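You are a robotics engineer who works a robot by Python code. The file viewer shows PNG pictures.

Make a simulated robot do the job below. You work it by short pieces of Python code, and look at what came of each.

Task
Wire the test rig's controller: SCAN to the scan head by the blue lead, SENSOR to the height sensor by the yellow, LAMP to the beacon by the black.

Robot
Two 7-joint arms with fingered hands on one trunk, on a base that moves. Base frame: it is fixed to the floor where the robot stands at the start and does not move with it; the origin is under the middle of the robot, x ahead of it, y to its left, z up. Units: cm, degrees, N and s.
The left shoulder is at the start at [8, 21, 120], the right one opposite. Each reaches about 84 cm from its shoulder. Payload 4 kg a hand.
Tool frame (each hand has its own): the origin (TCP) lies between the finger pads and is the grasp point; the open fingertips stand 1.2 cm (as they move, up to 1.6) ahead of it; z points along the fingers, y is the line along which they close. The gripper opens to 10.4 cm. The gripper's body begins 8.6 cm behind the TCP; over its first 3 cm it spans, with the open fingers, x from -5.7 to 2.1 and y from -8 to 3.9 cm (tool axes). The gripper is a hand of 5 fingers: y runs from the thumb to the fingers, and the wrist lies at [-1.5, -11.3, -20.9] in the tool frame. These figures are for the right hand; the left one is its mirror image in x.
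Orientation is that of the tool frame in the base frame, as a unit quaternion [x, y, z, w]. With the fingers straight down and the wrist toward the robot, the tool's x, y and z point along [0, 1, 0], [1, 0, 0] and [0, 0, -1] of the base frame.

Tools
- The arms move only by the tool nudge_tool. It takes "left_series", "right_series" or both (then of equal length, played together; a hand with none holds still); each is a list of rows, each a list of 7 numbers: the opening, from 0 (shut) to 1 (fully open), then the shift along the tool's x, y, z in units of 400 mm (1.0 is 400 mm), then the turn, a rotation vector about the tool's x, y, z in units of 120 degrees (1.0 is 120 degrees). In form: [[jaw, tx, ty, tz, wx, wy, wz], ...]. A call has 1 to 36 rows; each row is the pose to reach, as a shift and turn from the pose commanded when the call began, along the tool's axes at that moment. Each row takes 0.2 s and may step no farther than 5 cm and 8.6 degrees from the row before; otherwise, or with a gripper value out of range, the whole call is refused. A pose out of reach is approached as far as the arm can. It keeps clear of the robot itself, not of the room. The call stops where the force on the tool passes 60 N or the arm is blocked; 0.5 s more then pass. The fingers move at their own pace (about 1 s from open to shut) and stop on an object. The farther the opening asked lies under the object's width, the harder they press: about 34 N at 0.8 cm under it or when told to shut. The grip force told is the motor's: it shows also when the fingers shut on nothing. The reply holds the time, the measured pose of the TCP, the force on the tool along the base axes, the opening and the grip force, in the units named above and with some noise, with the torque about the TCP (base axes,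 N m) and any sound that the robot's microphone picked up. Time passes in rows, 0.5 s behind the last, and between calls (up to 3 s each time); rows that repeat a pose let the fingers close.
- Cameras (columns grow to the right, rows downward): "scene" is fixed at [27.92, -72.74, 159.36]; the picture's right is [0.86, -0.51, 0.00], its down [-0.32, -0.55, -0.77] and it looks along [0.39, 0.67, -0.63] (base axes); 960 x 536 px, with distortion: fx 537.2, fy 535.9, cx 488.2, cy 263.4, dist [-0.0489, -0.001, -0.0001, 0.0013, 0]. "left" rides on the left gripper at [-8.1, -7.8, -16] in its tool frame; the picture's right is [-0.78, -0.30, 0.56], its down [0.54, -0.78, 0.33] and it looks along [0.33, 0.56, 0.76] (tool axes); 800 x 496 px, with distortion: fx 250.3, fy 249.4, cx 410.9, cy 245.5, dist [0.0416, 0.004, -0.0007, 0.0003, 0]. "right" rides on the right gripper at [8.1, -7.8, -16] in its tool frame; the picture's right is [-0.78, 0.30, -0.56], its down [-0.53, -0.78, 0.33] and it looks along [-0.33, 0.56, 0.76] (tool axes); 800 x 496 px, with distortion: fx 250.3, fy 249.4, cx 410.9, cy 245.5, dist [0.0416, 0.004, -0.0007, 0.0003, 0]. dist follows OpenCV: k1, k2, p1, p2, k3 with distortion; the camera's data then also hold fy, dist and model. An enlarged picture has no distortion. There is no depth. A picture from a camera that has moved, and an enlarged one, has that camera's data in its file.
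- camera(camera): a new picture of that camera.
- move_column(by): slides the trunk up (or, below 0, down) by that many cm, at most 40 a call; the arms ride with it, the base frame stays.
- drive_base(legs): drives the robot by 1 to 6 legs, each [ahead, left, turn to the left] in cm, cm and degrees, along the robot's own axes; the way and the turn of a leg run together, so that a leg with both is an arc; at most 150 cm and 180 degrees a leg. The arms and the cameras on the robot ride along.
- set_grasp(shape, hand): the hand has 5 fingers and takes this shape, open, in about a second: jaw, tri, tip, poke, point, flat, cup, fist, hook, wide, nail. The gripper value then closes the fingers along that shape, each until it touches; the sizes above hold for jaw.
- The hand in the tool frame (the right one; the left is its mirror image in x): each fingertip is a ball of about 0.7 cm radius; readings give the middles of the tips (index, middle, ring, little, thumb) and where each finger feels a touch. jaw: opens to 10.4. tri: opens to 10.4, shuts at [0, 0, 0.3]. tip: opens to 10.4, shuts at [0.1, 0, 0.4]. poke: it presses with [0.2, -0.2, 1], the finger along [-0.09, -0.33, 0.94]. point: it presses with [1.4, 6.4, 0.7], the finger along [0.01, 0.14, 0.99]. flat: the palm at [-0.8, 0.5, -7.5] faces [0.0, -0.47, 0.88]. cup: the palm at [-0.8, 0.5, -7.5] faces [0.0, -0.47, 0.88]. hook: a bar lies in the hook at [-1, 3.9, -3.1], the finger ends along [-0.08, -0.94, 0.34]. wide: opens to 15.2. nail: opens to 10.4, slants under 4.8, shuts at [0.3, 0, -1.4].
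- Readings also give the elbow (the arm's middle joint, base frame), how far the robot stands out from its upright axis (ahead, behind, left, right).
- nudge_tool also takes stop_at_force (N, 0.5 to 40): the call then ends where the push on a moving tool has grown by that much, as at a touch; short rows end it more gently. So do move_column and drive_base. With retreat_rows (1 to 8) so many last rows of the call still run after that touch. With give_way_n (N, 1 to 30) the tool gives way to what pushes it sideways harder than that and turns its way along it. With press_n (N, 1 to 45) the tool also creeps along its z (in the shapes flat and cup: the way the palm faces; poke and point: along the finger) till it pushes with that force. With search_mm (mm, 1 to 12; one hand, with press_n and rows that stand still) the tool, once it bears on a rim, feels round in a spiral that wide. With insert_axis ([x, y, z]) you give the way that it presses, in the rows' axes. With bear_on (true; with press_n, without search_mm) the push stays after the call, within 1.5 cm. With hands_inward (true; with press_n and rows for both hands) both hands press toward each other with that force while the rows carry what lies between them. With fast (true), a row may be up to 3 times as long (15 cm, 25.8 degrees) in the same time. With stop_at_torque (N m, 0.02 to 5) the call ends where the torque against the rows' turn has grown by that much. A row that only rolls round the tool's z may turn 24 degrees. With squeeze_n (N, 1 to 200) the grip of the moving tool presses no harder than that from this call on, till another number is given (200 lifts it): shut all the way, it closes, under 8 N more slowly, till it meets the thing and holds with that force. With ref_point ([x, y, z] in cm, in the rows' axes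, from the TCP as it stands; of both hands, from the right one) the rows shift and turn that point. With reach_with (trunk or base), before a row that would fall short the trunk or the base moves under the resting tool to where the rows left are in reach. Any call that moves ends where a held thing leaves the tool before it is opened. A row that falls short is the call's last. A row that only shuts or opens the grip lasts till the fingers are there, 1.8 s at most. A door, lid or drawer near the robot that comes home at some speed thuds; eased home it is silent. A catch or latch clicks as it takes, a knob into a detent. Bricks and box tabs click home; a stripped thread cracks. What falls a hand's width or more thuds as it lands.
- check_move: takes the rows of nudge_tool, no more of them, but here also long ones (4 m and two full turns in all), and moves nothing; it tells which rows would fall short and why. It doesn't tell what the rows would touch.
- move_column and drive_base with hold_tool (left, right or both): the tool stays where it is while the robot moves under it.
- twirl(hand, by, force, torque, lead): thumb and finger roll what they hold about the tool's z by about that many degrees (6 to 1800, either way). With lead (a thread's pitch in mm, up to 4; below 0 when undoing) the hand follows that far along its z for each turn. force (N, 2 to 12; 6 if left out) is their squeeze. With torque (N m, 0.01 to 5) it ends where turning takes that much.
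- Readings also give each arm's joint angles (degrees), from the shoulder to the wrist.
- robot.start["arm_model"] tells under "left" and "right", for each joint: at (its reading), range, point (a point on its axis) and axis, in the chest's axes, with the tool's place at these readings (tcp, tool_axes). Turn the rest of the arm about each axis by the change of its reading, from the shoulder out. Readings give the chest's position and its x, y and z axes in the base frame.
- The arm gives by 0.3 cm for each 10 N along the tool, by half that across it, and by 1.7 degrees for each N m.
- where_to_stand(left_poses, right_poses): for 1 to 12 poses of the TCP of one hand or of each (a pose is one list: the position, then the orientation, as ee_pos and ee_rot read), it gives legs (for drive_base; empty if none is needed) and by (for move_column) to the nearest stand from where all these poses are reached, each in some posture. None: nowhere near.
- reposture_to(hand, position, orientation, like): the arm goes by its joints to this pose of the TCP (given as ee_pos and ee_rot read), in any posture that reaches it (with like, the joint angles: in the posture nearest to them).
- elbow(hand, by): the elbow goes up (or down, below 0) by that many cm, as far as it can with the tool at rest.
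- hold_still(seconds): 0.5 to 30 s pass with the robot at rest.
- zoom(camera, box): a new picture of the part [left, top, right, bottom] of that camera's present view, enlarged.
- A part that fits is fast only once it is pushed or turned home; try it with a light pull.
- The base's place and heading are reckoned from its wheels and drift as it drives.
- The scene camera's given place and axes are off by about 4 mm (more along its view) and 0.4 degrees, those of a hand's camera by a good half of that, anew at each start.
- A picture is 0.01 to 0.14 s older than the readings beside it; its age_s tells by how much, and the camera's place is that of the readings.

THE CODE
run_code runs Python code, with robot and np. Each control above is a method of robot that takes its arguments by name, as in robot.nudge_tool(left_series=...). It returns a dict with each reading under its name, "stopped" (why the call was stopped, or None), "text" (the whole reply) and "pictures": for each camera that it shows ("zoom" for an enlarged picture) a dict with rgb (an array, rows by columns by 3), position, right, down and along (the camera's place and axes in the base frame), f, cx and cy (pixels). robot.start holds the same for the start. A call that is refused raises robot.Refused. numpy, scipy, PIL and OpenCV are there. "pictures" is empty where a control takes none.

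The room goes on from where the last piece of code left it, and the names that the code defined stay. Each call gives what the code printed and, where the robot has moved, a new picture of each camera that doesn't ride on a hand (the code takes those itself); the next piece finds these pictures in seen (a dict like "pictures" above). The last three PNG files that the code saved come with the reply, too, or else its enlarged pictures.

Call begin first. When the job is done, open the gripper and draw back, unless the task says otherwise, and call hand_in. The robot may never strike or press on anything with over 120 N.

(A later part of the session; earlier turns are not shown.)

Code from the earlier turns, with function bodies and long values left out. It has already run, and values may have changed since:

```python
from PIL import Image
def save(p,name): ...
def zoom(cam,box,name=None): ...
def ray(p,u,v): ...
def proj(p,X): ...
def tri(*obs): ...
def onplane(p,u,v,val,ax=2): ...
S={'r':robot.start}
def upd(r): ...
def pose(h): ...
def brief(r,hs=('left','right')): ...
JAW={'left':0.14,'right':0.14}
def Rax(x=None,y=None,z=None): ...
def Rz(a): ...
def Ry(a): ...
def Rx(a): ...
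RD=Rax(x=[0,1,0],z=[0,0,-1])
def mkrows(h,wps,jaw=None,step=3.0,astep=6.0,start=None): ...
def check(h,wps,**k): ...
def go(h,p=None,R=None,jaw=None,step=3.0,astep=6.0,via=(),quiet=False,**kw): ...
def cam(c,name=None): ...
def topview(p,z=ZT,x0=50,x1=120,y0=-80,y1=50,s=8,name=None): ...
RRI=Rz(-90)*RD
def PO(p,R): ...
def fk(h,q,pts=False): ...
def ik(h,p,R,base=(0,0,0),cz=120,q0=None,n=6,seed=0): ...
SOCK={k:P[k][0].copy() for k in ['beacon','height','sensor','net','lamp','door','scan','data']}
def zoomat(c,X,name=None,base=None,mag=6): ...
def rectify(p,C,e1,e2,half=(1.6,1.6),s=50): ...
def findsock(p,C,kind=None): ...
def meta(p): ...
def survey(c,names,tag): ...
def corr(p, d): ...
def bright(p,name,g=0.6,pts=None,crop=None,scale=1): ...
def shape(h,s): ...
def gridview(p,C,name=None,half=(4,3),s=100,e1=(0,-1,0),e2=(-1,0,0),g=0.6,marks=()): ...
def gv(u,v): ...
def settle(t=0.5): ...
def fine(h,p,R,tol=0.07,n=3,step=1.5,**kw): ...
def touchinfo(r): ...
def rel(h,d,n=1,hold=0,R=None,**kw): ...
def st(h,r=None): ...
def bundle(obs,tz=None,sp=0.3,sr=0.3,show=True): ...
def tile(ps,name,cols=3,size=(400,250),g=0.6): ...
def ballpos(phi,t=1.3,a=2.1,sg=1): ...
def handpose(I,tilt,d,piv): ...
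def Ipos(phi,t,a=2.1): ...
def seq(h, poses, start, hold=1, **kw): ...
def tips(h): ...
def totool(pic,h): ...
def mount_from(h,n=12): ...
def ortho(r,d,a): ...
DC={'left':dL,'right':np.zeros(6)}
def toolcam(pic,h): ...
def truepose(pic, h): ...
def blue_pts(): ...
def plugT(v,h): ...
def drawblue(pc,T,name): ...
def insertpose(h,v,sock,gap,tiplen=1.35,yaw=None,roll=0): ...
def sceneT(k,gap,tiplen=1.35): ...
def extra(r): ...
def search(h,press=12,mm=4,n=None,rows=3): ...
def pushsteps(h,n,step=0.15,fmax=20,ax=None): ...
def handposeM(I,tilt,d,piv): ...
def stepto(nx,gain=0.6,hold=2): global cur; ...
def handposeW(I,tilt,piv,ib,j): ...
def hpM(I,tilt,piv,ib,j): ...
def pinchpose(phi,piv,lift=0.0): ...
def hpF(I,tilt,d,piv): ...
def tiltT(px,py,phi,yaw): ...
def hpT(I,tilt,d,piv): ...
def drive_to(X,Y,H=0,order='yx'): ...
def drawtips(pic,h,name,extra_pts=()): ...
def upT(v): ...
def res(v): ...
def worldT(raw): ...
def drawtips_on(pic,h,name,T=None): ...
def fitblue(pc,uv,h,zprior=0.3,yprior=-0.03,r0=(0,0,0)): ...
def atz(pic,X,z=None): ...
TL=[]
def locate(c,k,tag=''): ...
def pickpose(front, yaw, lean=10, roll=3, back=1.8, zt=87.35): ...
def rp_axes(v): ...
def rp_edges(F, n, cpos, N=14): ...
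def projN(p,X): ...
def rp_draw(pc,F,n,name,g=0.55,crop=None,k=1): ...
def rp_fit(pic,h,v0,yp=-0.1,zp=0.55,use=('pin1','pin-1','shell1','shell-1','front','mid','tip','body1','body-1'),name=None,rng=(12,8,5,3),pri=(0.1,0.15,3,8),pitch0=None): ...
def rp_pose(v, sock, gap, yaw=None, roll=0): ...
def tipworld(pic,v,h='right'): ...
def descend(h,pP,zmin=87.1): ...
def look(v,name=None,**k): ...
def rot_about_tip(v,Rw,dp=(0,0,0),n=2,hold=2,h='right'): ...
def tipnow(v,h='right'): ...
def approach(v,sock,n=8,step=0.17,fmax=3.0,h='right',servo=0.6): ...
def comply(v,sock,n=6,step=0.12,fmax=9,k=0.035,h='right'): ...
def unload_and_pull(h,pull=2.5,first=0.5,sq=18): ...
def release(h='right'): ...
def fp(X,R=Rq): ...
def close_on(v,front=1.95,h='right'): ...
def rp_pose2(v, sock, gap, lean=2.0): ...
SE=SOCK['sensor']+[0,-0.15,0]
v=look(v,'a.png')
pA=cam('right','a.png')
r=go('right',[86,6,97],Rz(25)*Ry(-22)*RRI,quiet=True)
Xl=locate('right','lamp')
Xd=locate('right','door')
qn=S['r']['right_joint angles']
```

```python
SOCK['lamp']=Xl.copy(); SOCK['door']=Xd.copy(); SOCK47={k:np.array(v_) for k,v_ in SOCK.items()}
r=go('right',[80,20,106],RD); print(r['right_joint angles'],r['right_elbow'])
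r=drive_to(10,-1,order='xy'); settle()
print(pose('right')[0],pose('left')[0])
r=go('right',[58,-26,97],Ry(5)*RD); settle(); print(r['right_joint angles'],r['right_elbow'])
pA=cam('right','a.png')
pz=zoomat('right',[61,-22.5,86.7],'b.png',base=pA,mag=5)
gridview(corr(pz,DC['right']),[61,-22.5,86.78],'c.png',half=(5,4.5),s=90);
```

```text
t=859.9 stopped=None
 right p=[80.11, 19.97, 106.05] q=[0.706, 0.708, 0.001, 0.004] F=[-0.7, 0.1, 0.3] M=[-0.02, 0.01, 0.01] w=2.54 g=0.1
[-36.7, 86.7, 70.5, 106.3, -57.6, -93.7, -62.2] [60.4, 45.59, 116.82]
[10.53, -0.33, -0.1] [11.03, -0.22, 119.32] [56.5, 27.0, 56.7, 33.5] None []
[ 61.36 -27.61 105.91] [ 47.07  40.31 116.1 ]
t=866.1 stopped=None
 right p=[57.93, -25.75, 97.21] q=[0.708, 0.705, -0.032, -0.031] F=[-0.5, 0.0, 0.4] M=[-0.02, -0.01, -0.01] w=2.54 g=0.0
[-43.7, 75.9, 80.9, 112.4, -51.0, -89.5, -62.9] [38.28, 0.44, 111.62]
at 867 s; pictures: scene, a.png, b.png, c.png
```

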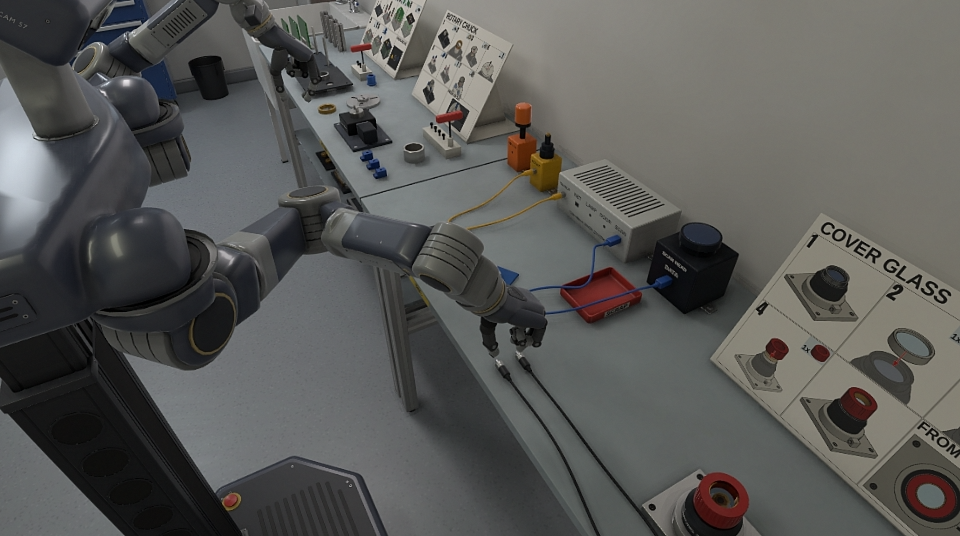

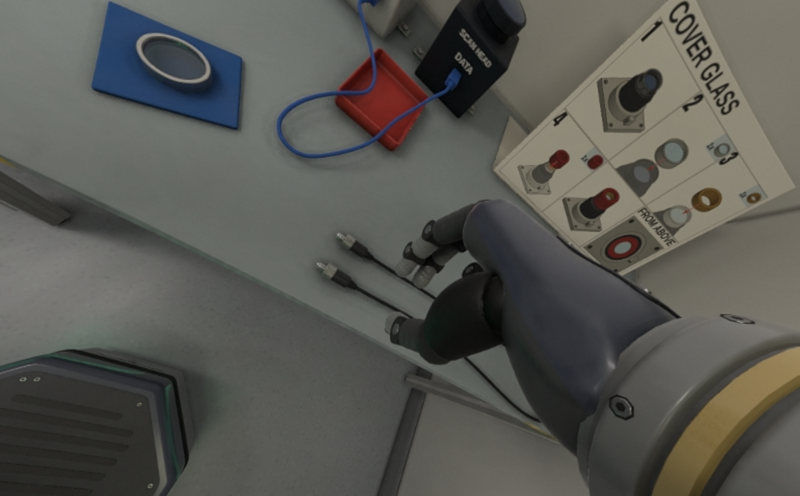

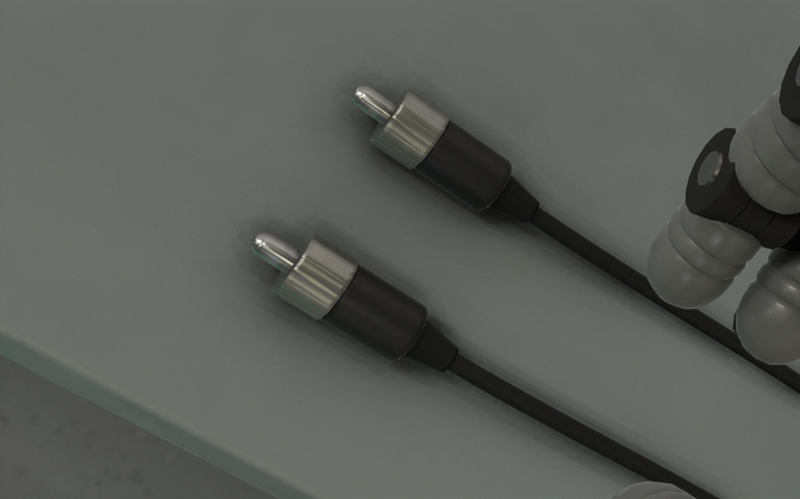

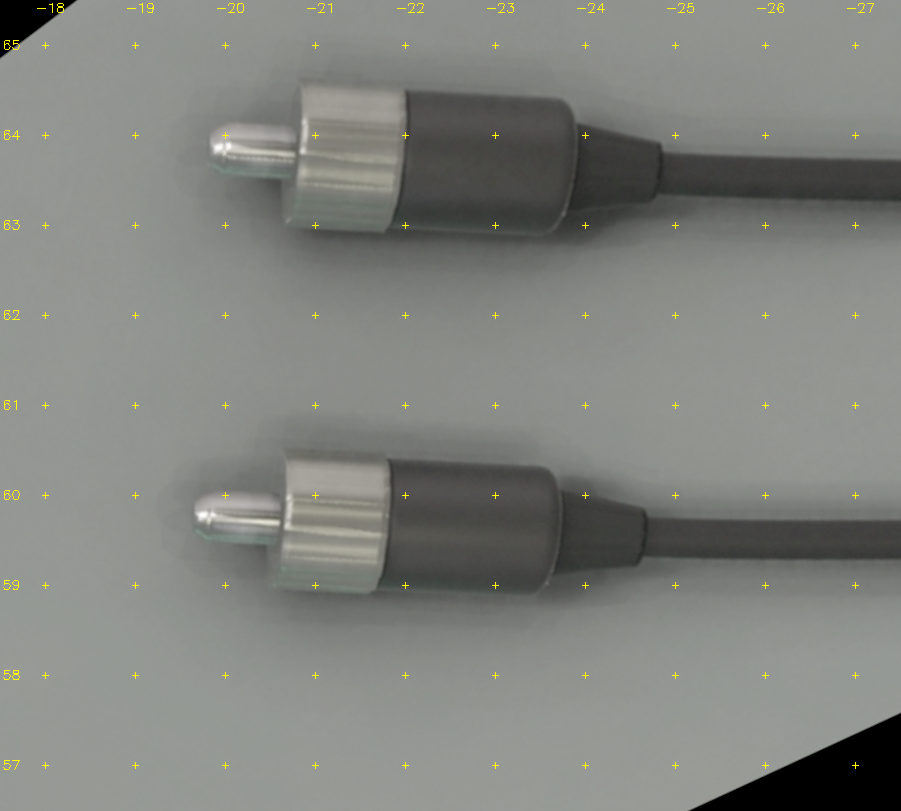

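```python
pP,RP=pickpose([63.8,-20.74],87.2,lean=1,roll=-0.5,back=2.0,zt=87.2); print(pP)
r=go('right',pP+[0,0,2.5],RP,step=2,jaw=0.21,quiet=True); r=settle(); st('right',r)
zP=zoom('right',[325,240,458,323])
gridview(corr(zP,DC['right']),[63,-22.5,86.78],'a.png',half=(3,3),s=130,marks=[pP]);
print(r['right_joint angles'],r['right_elbow'])
```

```text
[ 63.73501529 -22.74532794  87.2       ]
p [63.91, -22.81, 89.82] F [0.11, -0.14, -0.33] w 2.09 g 0.0 []
[-47.9, 69.2, 91.3, 101.6, -39.3, -71.2, -55.3] [36.14, 0.5, 108.57]
at 868 s; pictures: scene, a.png
```

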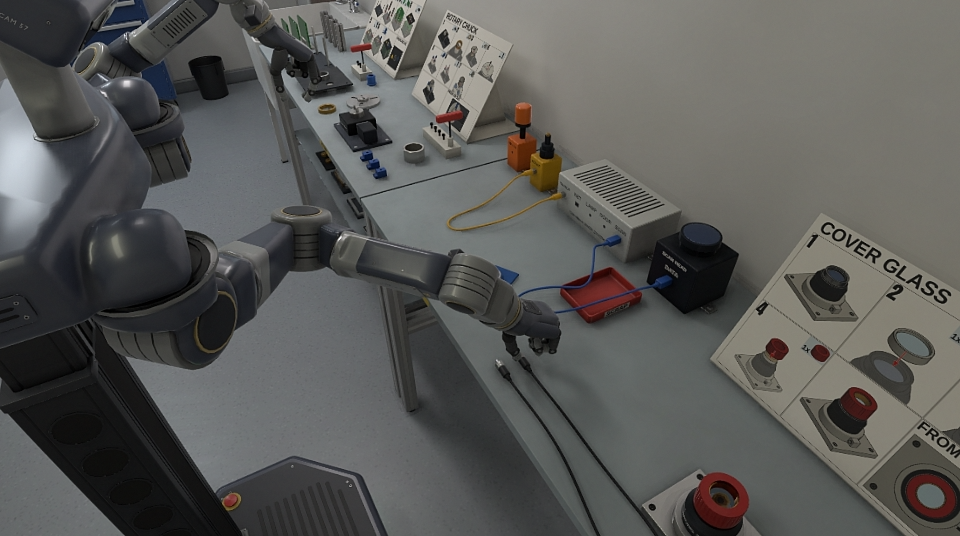

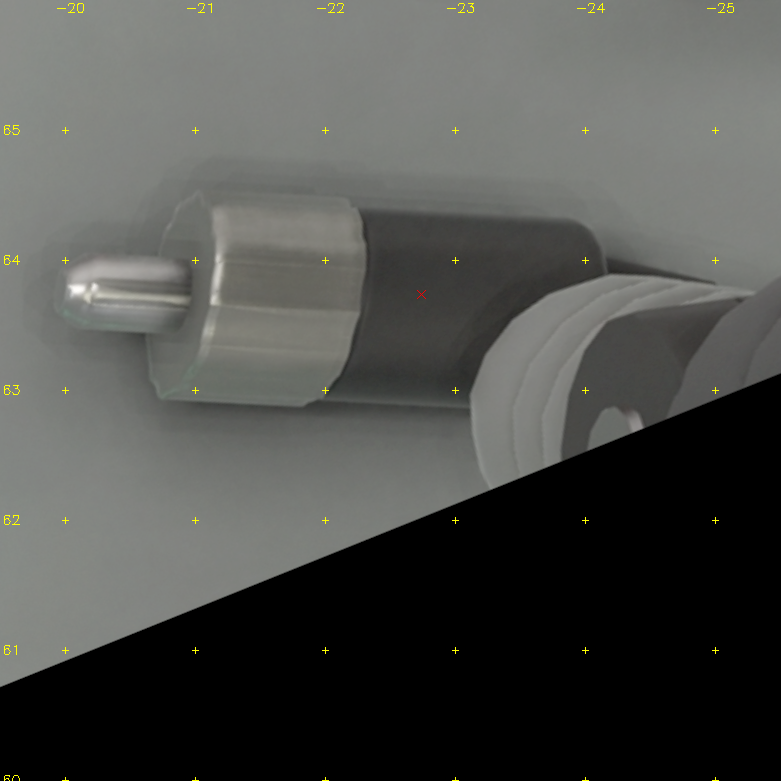

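```python
pP,RP=pickpose([63.73,-20.9],87.5,lean=1,roll=-0.5,back=2.0,zt=87.2)
r=descend('right',pP,zmin=87.05)
zP=zoom('right',[325,240,458,323],'b.png')
v=rp_fit(zP,'right',[2.0,0,0.5,0,1],yp=0,zp=0.45,pri=(0.5,0.08,5,2),rng=(25,18,12,8,5,3),name='c.png')
```

```text
p [63.61, -22.98, 87.45] F [0.11, 0.45, 0.1] w 2.09 g 0.0 []
p [63.51, -22.98, 87.4] F [-0.22, 0.08, 0.02] w 2.09 g 0.0 []
p [63.57, -22.84, 87.33] F [0.2, 0.04, -0.25] w 2.09 g 0.1 []
p [63.73, -22.81, 87.2] F [-0.81, -0.15, 2.02] w 2.39 g 0.1 ['right_touch: [[0.52, 1.91, 1.23], [-1.33, 1.54, 1.18], -, -, -]']
v [ 2.1  -0.19  0.49  0.59 -0.09] tip [ 3.   -0.18  0.48] axis at x=0 [ 0.   -0.21  0.49]
at 873 s; pictures: scene, b.png, c.png
```

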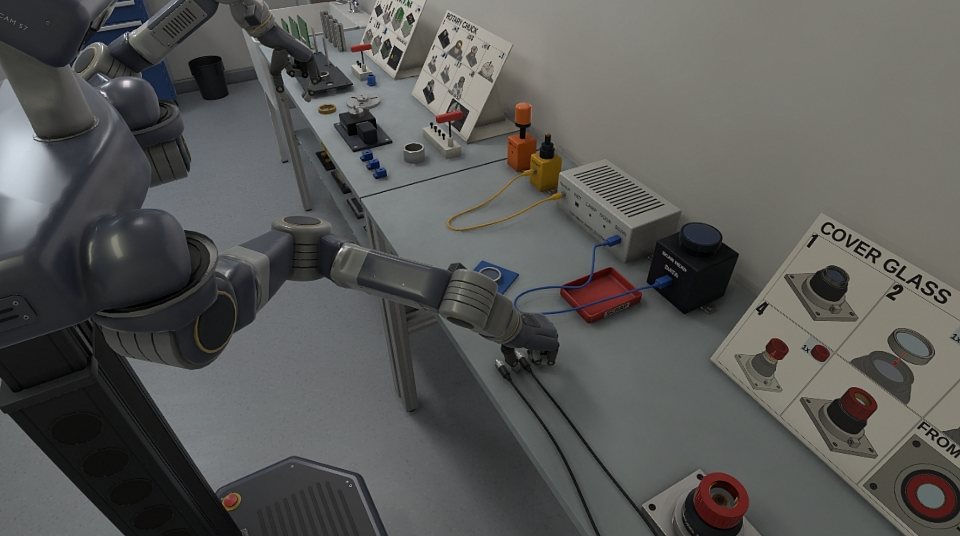

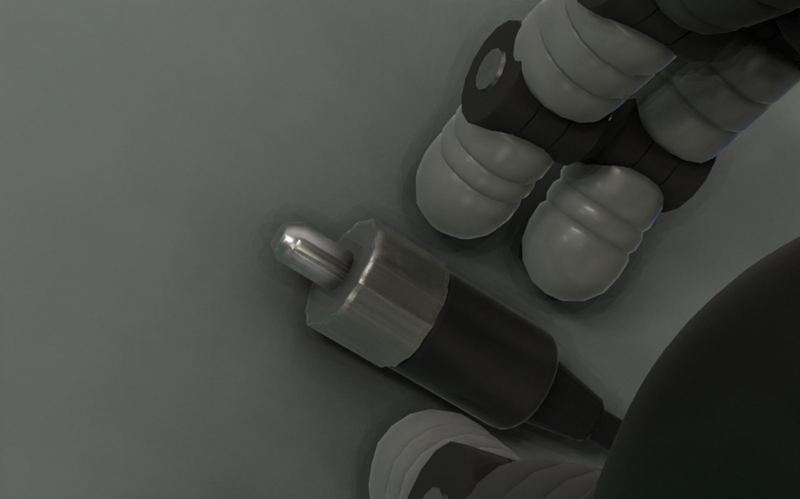

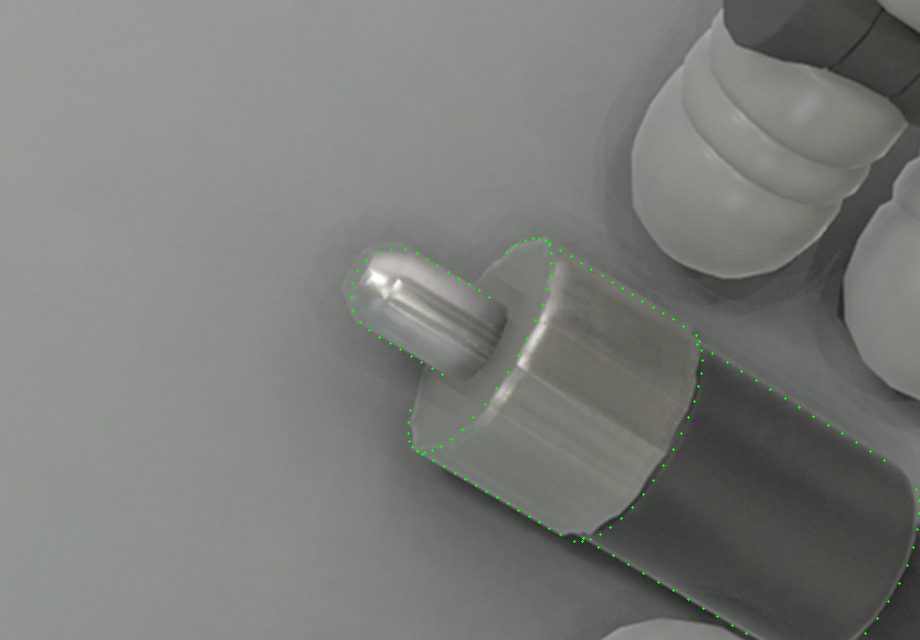

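```python
close_on(v,front=2.0)
v=look([1.97,0,0.5,-1,0],'a.png')
r=rel('right',[1.5,1,5],n=6,hold=1); st('right',r)
v=look(v,None)
zoom('scene',[440,280,760,480],'c.png');
```

```text
p [63.57, -22.95, 87.21] F [0.34, 0.0, 0.63] w 1.35 g 2.4 ['right_touch: [[0.96, 0.56, 0.44], [-0.72, 0.71, 0.36], -, -, [0.08, -0.69, 0.42]]']
[[0.95, 1.21, 0.4], [-0.92, 1.25, 0.27], [-2.54, -0.66, -6.28], [-3.71, -0.69, -6.85], [0.0, -1.29, 0.29]]
p [63.69, -22.84, 87.07] F [0.74, -0.77, 5.35] w 1.34 g 1.0 ['right_touch: [[0.48, 1.3, 1.16], [-0.98, 0.92, 0.82], -, -, [0.25, -1.63, 1.14]]']
p [63.7, -22.82, 87.03] F [1.02, -0.53, 4.64] w 1.19 g 14.3 ['right_touch: [[0.7, 0.82, 0.75], [-0.68, 0.83, 0.32], -, -, [0.12, -0.65, 0.26]]']
p [63.6, -22.71, 87.71] F [-0.1, -0.1, -0.9] w 1.18 g 13.9 ['right_touch: [[0.74, 0.68, 0.41], [-0.71, 0.77, 0.36], -, -, [0.08, -0.71, 0.37]]']
[[0.84, 1.13, 0.36], [-0.92, 1.24, 0.29], [-2.59, -0.47, -6.54], [-3.73, -0.61, -6.98], [0.03, -1.18, 0.19]]
v [ 2.15 -0.17  0.57 -5.96  0.  ] tip [ 3.05 -0.27  0.57] axis at x=0 [0.   0.05 0.57]
p [65.22, -21.87, 92.53] F [0.2, -0.7, -0.2] w 1.22 g 14.2 ['right_touch: [[0.7, 0.63, 0.26], [-0.71, 0.78, 0.36], -, -, [-0.03, -0.72, 0.29]]']
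v [ 2.06 -0.28  0.55 -8.61 -0.39] tip [ 2.95 -0.42  0.54] axis at x=0 [0.   0.03 0.56]
at 880 s; pictures: scene, a.png, c.png
```

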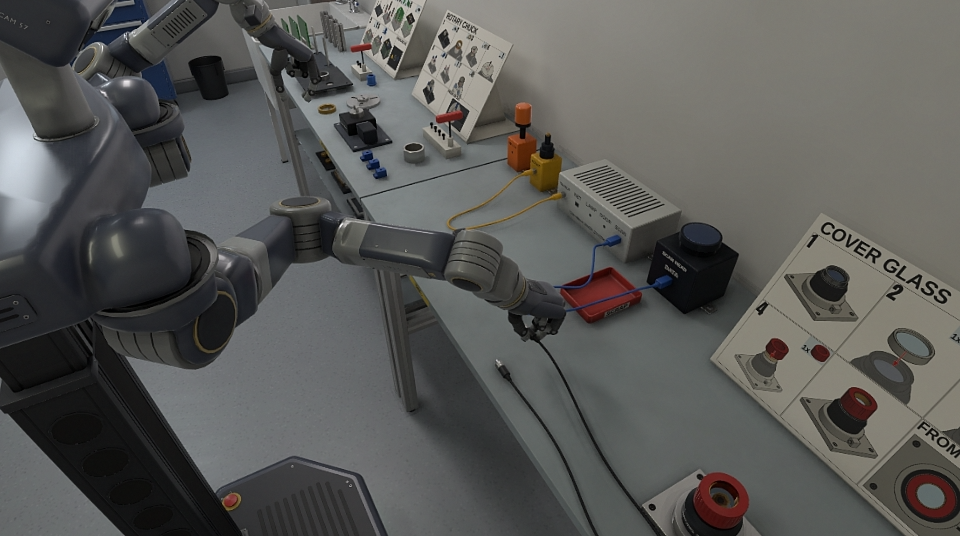

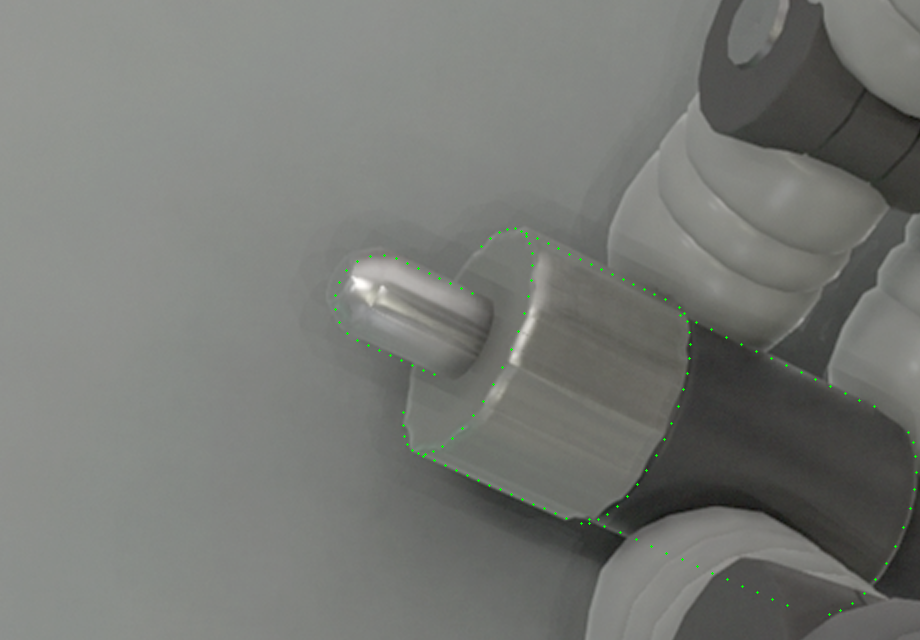

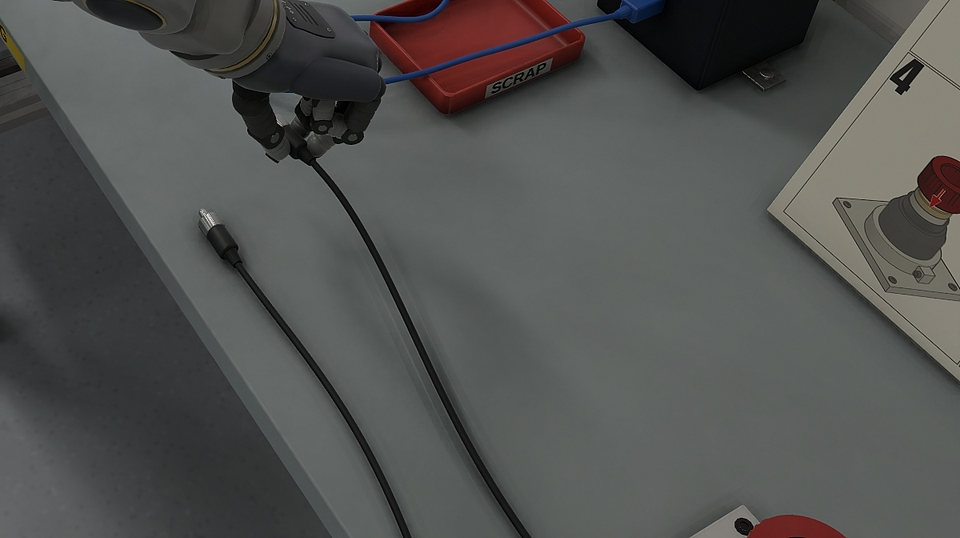

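```python
p,R=pose('right')
r=go('right',[66,-21.5,87.4],R,step=1.0,quiet=True); st('right',r)
v=look(v,None)
r=rel('right',[0,0,-0.2],hold=2); st('right',r)
JAW['right']=0.22; r=rel('right',[0,0,0],hold=3); st('right',r)
r=rel('right',[0,0,0.5],hold=2); st('right',r)
zP=zoom('right',[325,240,458,323],'b.png')
v=rp_fit(zP,'right',v,yp=0,zp=pose('right')[0][2]-86.72,pri=(0.8,0.08,15,2),pitch0=1,rng=(35,25,18,12,8,5,3),name='c.png')
```

```text
p [65.85, -21.56, 87.48] F [-0.4, -0.5, -0.7] w 1.21 g 14.1 ['right_touch: [[0.7, 0.56, 0.32], [-0.66, 0.78, 0.43], -, -, [-0.04, -0.77, 0.27]]']
v [ 2.07 -0.31  0.53 -9.19 -0.97] tip [ 2.96 -0.45  0.51] axis at x=0 [0.   0.03 0.57]
p [65.87, -21.56, 87.37] F [0.24, 0.2, -0.07] w 1.06 g 13.9 ['right_touch: [[0.74, 0.63, 0.36], [-0.64, 0.87, 0.44], -, -, [0.11, -0.73, 0.37]]']
p [65.87, -21.55, 87.38] F [0.05, -0.09, 0.0] w 2.4 g 0.0 []
p [65.82, -21.58, 87.84] F [-0.25, 0.23, -0.12] w 2.4 g 0.1 []
v [ 2.22 -0.27  1.19 -5.1   0.1 ] tip [ 3.12 -0.35  1.19] axis at x=0 [ 0.   -0.07  1.18]
at 885 s; pictures: scene, b.png, c.png
```

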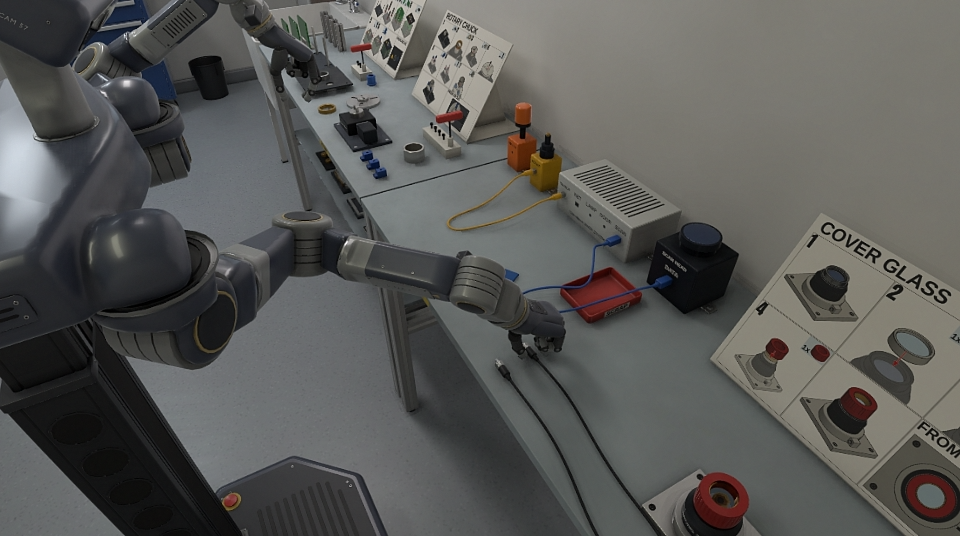

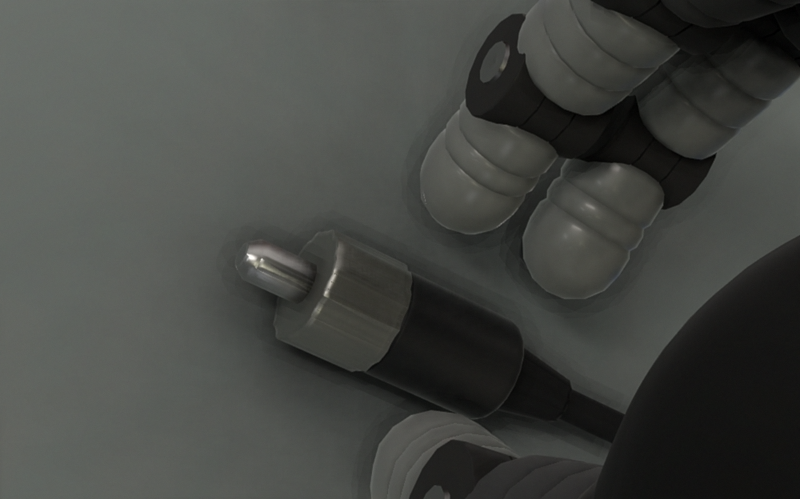

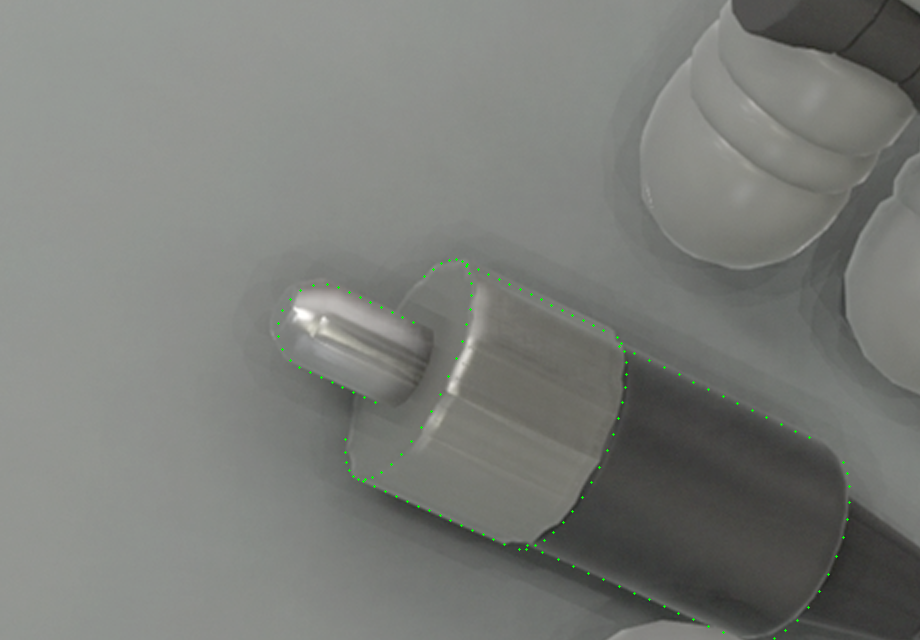

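```python
def plugworld(pic,v,h='right'):
    p,R=truepose(pic,h); F,n=rp_axes(v); nw=R.apply(n); return p+R.apply(F),np.degrees(np.arctan2(nw[1],nw[0]))
Fw,yw=plugworld(zP,v); print(Fw,yw)
pP,RP=pickpose(Fw,yw,lean=0.5,roll=0,back=1.8,zt=87.15)
r=go('right',pP+[0,0,0.5],RP,quiet=True); r=descend('right',pP,zmin=87.05)
zP=zoom('right',[325,240,458,323],'b.png')
v=rp_fit(zP,'right',[1.8,0,0.5,0,0],yp=0,zp=0.48,pri=(0.5,0.08,5,2),rng=(25,18,12,8,5,3),name='c.png')
```

```text
[ 65.65144665 -19.49336029  86.63207214] 92.75716488928127
p [65.82, -21.21, 87.41] F [0.47, 0.18, -0.05] w 2.4 g 0.1 []
p [65.82, -21.23, 87.36] F [0.18, -0.31, -0.12] w 2.4 g 0.0 []
p [65.79, -21.39, 87.28] F [-0.04, 0.0, 0.02] w 2.4 g 0.0 []
p [65.68, -21.3, 87.06] F [0.48, 0.17, 1.86] w 2.21 g 0.2 ['right_touch: [-, -, -, -, [0.43, -2.15, 1.21]]']
v [ 1.95  0.06  0.48 -0.06 -0.79] tip [2.85 0.06 0.47] axis at x=0 [0.   0.07 0.51]
at 890 s; pictures: scene, b.png, c.png
```

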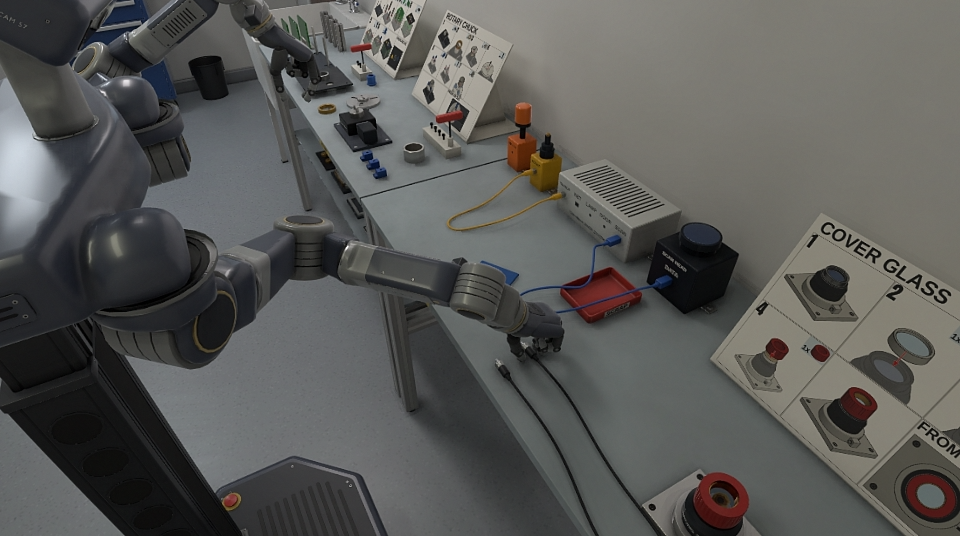

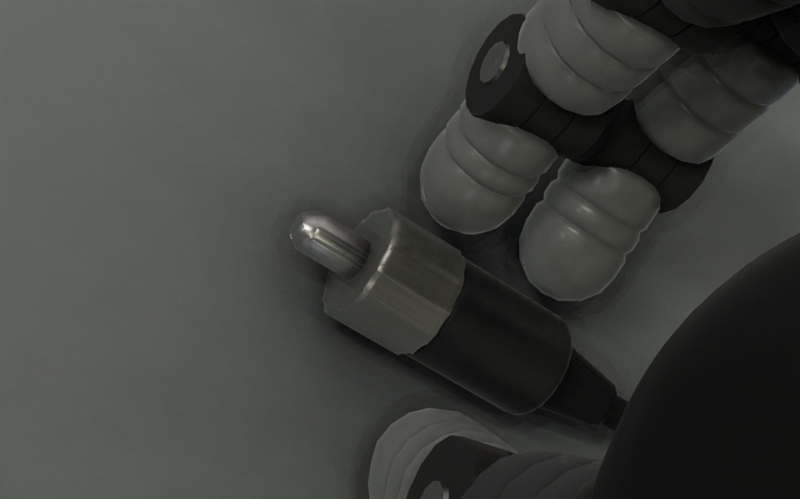

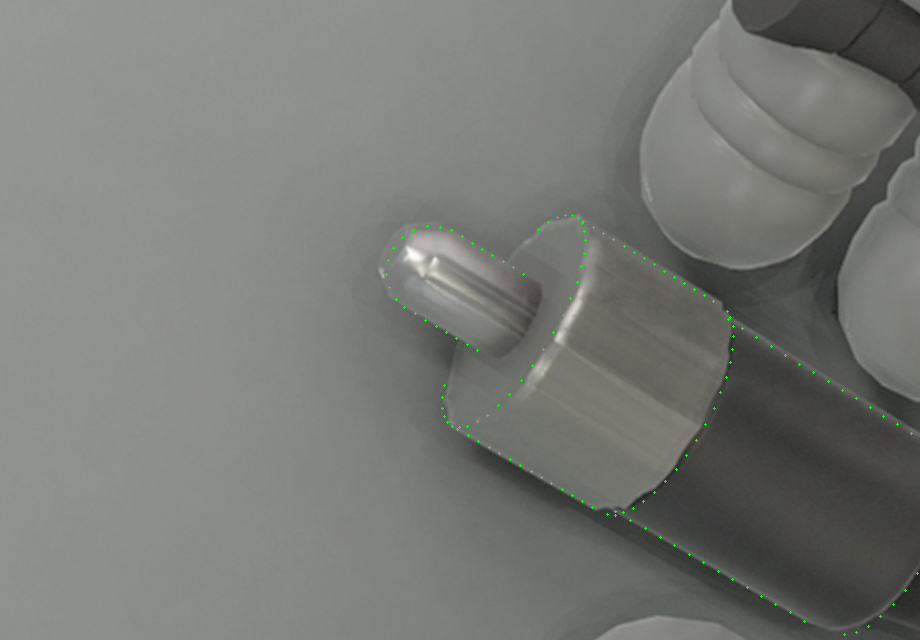

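```python
close_on(v,front=1.78)
v=look([1.85,0,0.5,-1,0],'a.png')
r=rel('right',[0.5,0.5,1.5],n=3,hold=1); st('right',r); v=look(v,None)
for i in range(2):
    r=settle(2.5); print(r['right_fingertips'],r['right_width']); v=look(v,'b.png')
```

```text
p [65.82, -21.1, 87.04] F [-0.12, -0.16, 2.03] w 1.63 g 5.3 ['right_touch: [[0.8, 1.06, 0.43], [-0.88, 0.81, 0.37], -, -, [0.04, -0.48, 0.22]]']
[[0.81, 1.53, 0.36], [-0.93, 1.3, 0.37], [-2.62, -0.81, -6.35], [-3.68, -0.77, -6.82], [0.0, -1.07, 0.22]]
p [65.8, -21.13, 87.05] F [0.4, -0.11, 3.12] w 1.38 g 14.2 ['right_touch: [[0.83, 1.06, 0.57], [-0.8, 0.8, 0.39], -, -, [0.04, -0.57, 0.23]]']
p [65.85, -21.02, 87.71] F [-0.3, -0.2, -0.1] w 1.35 g 14.0 ['right_touch: [[0.77, 0.86, 0.4], [-0.82, 0.78, 0.4], -, -, [0.05, -0.44, 0.27]]']
[[0.76, 1.37, 0.37], [-0.84, 1.3, 0.37], [-2.55, -0.46, -6.52], [-3.76, -0.49, -7.06], [0.0, -1.07, 0.22]]
v [ 1.8   0.2   0.51  2.2  -1.13] tip [2.7  0.24 0.49] axis at x=0 [0.   0.13 0.54]
p [66.3, -20.62, 89.25] F [0.5, -0.1, 0.3] w 1.35 g 13.8 ['right_touch: [[0.84, 0.87, 0.36], [-0.68, 0.76, 0.39], -, -, [0.05, -0.44, 0.29]]']
v [1.74 0.25 0.59 3.43 0.63] tip [2.63 0.3  0.6 ] axis at x=0 [0.   0.15 0.57]
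[[0.76, 1.37, 0.37], [-0.84, 1.3, 0.37], [-2.55, -0.46, -6.52], [-3.76, -0.49, -7.06], [0.0, -1.07, 0.22]] 1.35
v [1.74 0.25 0.59 3.39 0.65] tip [2.64 0.3  0.6 ] axis at x=0 [0.   0.15 0.57]
[[0.76, 1.37, 0.37], [-0.86, 1.2, 0.33], [-2.55, -0.46, -6.52], [-3.76, -0.49, -7.06], [0.0, -1.07, 0.22]] 1.35
v [1.73 0.25 0.59 3.87 0.65] tip [2.62 0.31 0.6 ] axis at x=0 [0.   0.13 0.57]
at 899 s; pictures: scene, a.png, b.png
```

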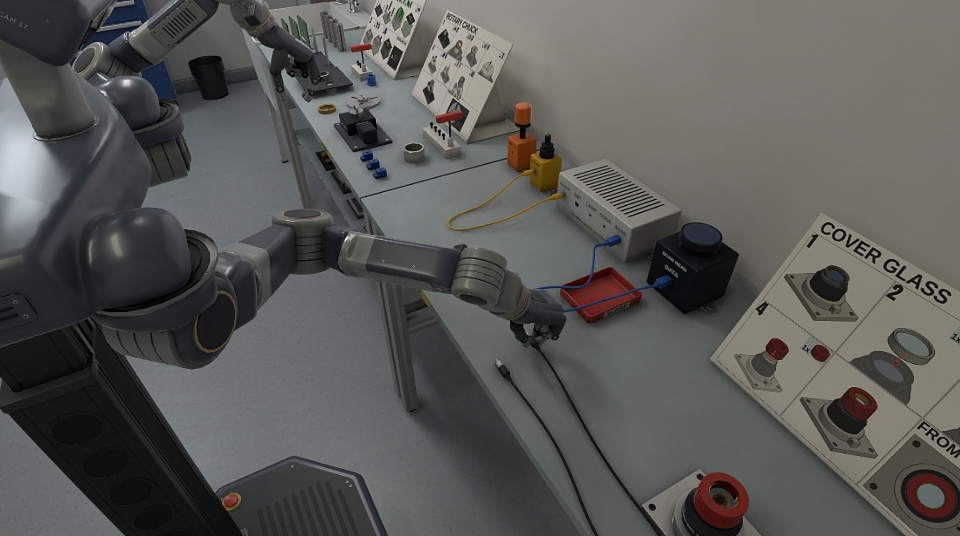

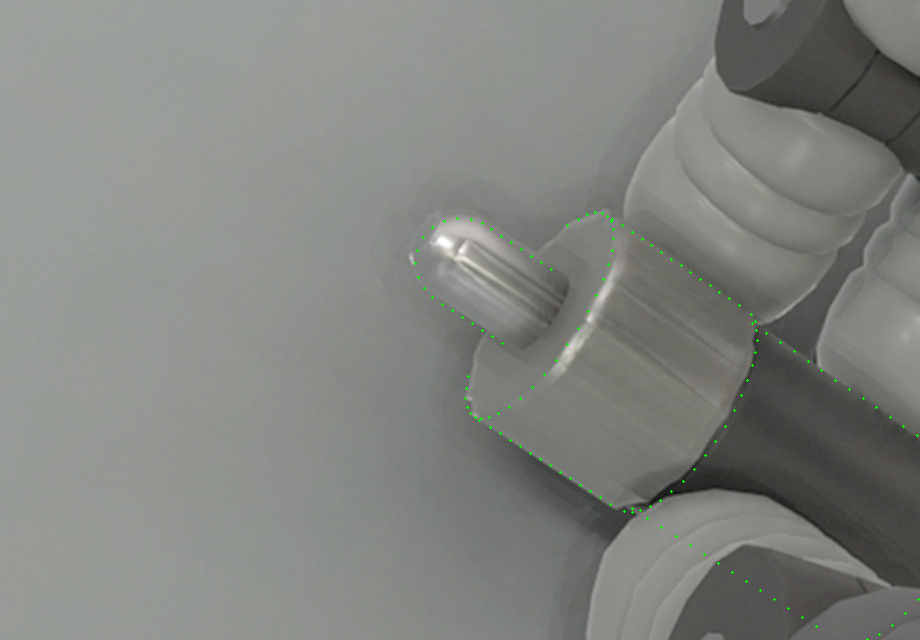

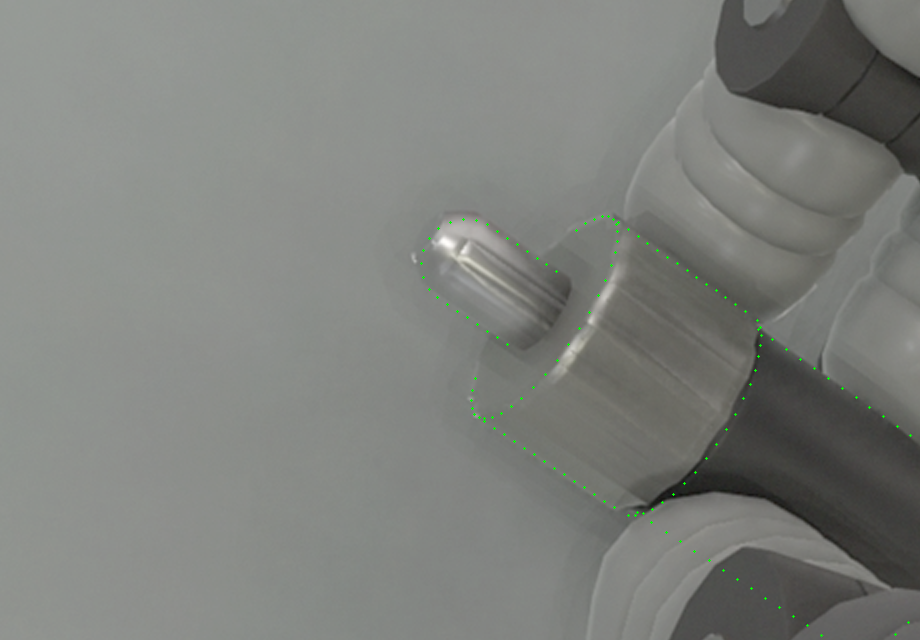

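```python
r=go('right',[67.5,-18,100],Rz(-8)*RD,step=1.5,quiet=True); st('right',r)
s1=zoom('scene',[440,250,800,536],'a.png')
r=go('right',[70,-14,109],Rz(-20)*RD,step=1.5,quiet=True); st('right',r); print(r['right_joint angles'])
v=look(v,None); cam('right','b.png');
```

```text
p [67.39, -18.05, 99.95] F [0.1, -0.9, 0.7] w 1.38 g 14.4 ['right_touch: [[0.84, 0.9, 0.43], [-0.89, 0.81, 0.32], -, -, [0.03, -0.58, 0.3]]']
p [70.06, -13.92, 109.3] F [0.2, -0.4, 0.3] w 1.38 g 14.1 ['right_touch: [[0.8, 0.92, 0.4], [-0.92, 0.75, 0.35], -, -, [0.05, -0.61, 0.37]]']
[-52.3, 90.4, 66.2, 82.1, -81.3, -77.1, -8.5]
v [ 1.76  0.17  0.47  2.03 -1.77] tip [2.66 0.2  0.44] axis at x=0 [0.   0.1  0.52]
at 903 s; pictures: scene, a.png, b.png
```

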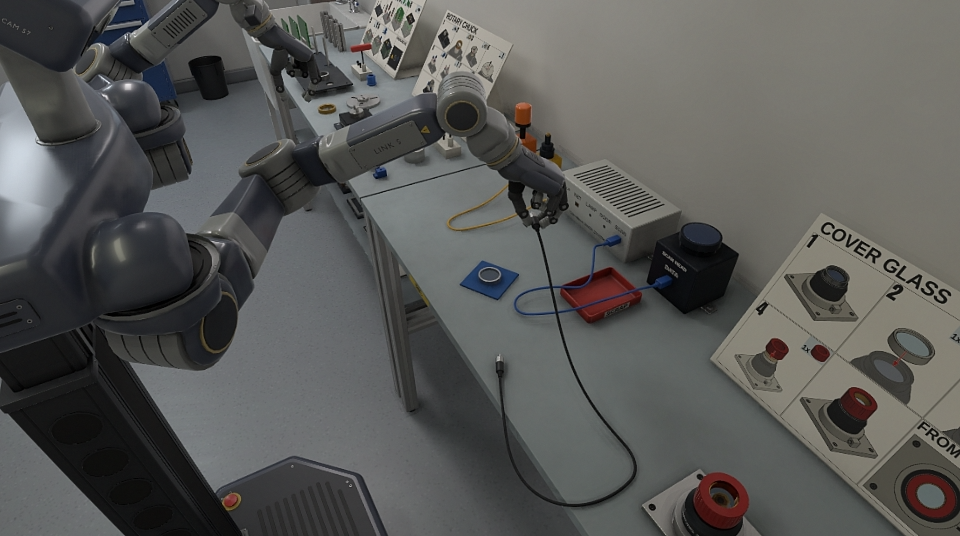

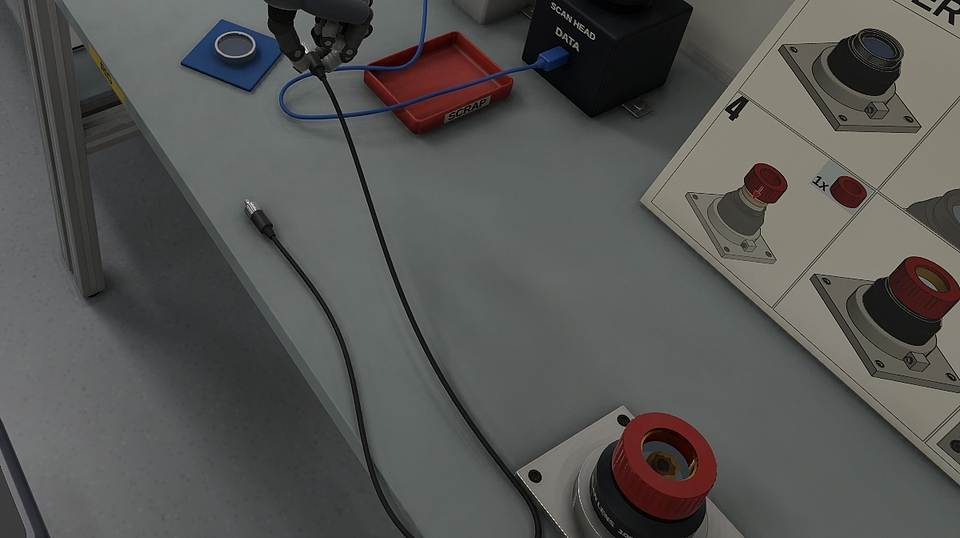

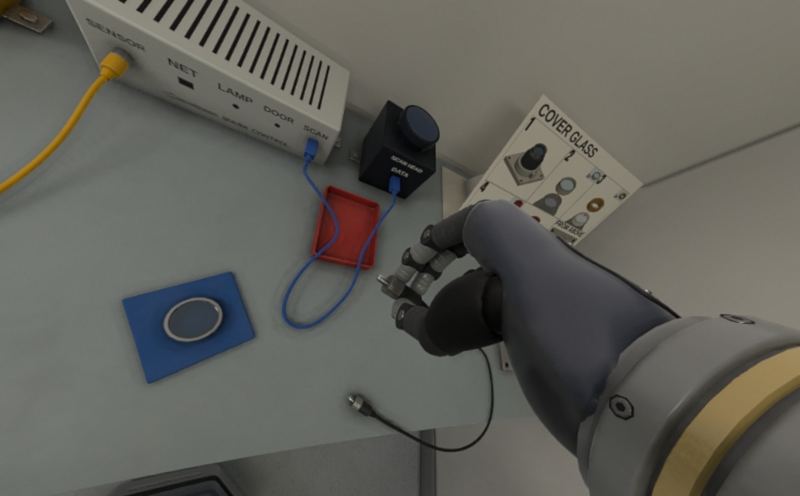

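```python
r=go('right',[72,-14,108],Rz(-3)*RD,step=1.5,astep=4,quiet=True); st('right',r)
r=upd(robot.drive_base(legs=[[12,0,0]])); print(r['robot x, y, heading'],r['stopped'],r['right_ee_pos'],r['right_width'])
zoom('scene',[440,250,800,536],'a.png'); v=look(v,None)
```

```text
p [72.09, -14.09, 108.04] F [0.1, 0.1, -1.3] w 1.39 g 13.6 ['right_touch: [[0.82, 0.82, 0.4], [-0.86, 0.7, 0.39], -, -, [-0.03, -0.63, 0.25]]']
[22.51, -0.65, -0.3] None [84.19, -14.32, 107.93] 1.38
v [ 1.82  0.19  0.48  4.01 -2.83] tip [2.71 0.26 0.44] axis at x=0 [0.   0.07 0.57]
at 908 s; pictures: scene, a.png
```

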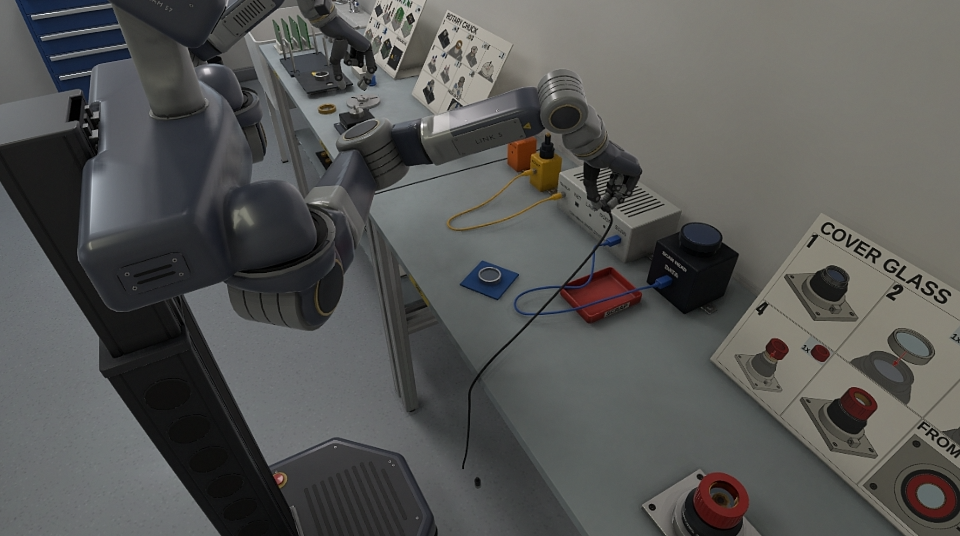

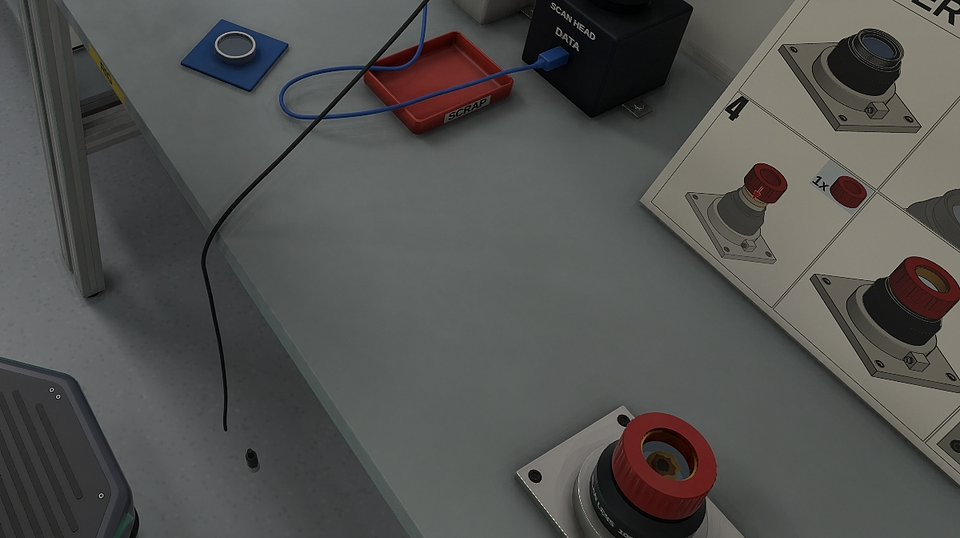

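```python
print(r['text'][-600:])
r=settle(1.0); st('right',r)
zoom('scene',[400,400,560,490],'a.png')
r=settle(1.0); st('right',r)
zoom('scene',[380,340,620,536],'b.png');
```

```text
8
right_gripper_force: 14.4
right_shape: tri
right_fingertips: [[0.79, 1.22, 0.35], [-0.86, 1.2, 0.33], [-2.55, -0.46, -6.52], [-3.76, -0.49, -7.06], [0.0, -1.07, 0.22]]
right_touch: [[0.81, 0.84, 0.51], [-0.83, 0.66, 0.35], -, -, [0.01, -0.54, 0.35]]
right_joint angles: [-47.3, 91.6, 70.5, 80.2, -70.1, -76.7, -28.8]
right_elbow: [49.72, 1.87, 119.01]
trunk travel left (down, up): [-56.3, 27.7]
robot x, y, heading: [22.51, -0.65, -0.3]
stands out: [66.6, 27.0, 56.7, 29.9]
chest position: [23.06, -0.21, 118.75]
chest axes: [[1.0, -0.0054, -0.0024], [0.0054, 1.0, -0.0015], [0.0024, 0.0015, 1.0]]
p [84.19, -14.29, 107.94] F [-0.41, 0.19, -0.14] w 1.34 g 13.7 ['right_touch: [[0.86, 0.91, 0.4], [-0.92, 0.66, 0.36], -, -, [-0.06, -0.63, 0.33]]']
p [84.19, -14.29, 107.94] F [-0.31, 0.01, -0.23] w 1.34 g 14.2 ['right_touch: [[0.95, 0.89, 0.35], [-0.92, 0.78, 0.4], -, -, [-0.02, -0.6, 0.33]]']
at 916 s; pictures: scene, a.png, b.png
```

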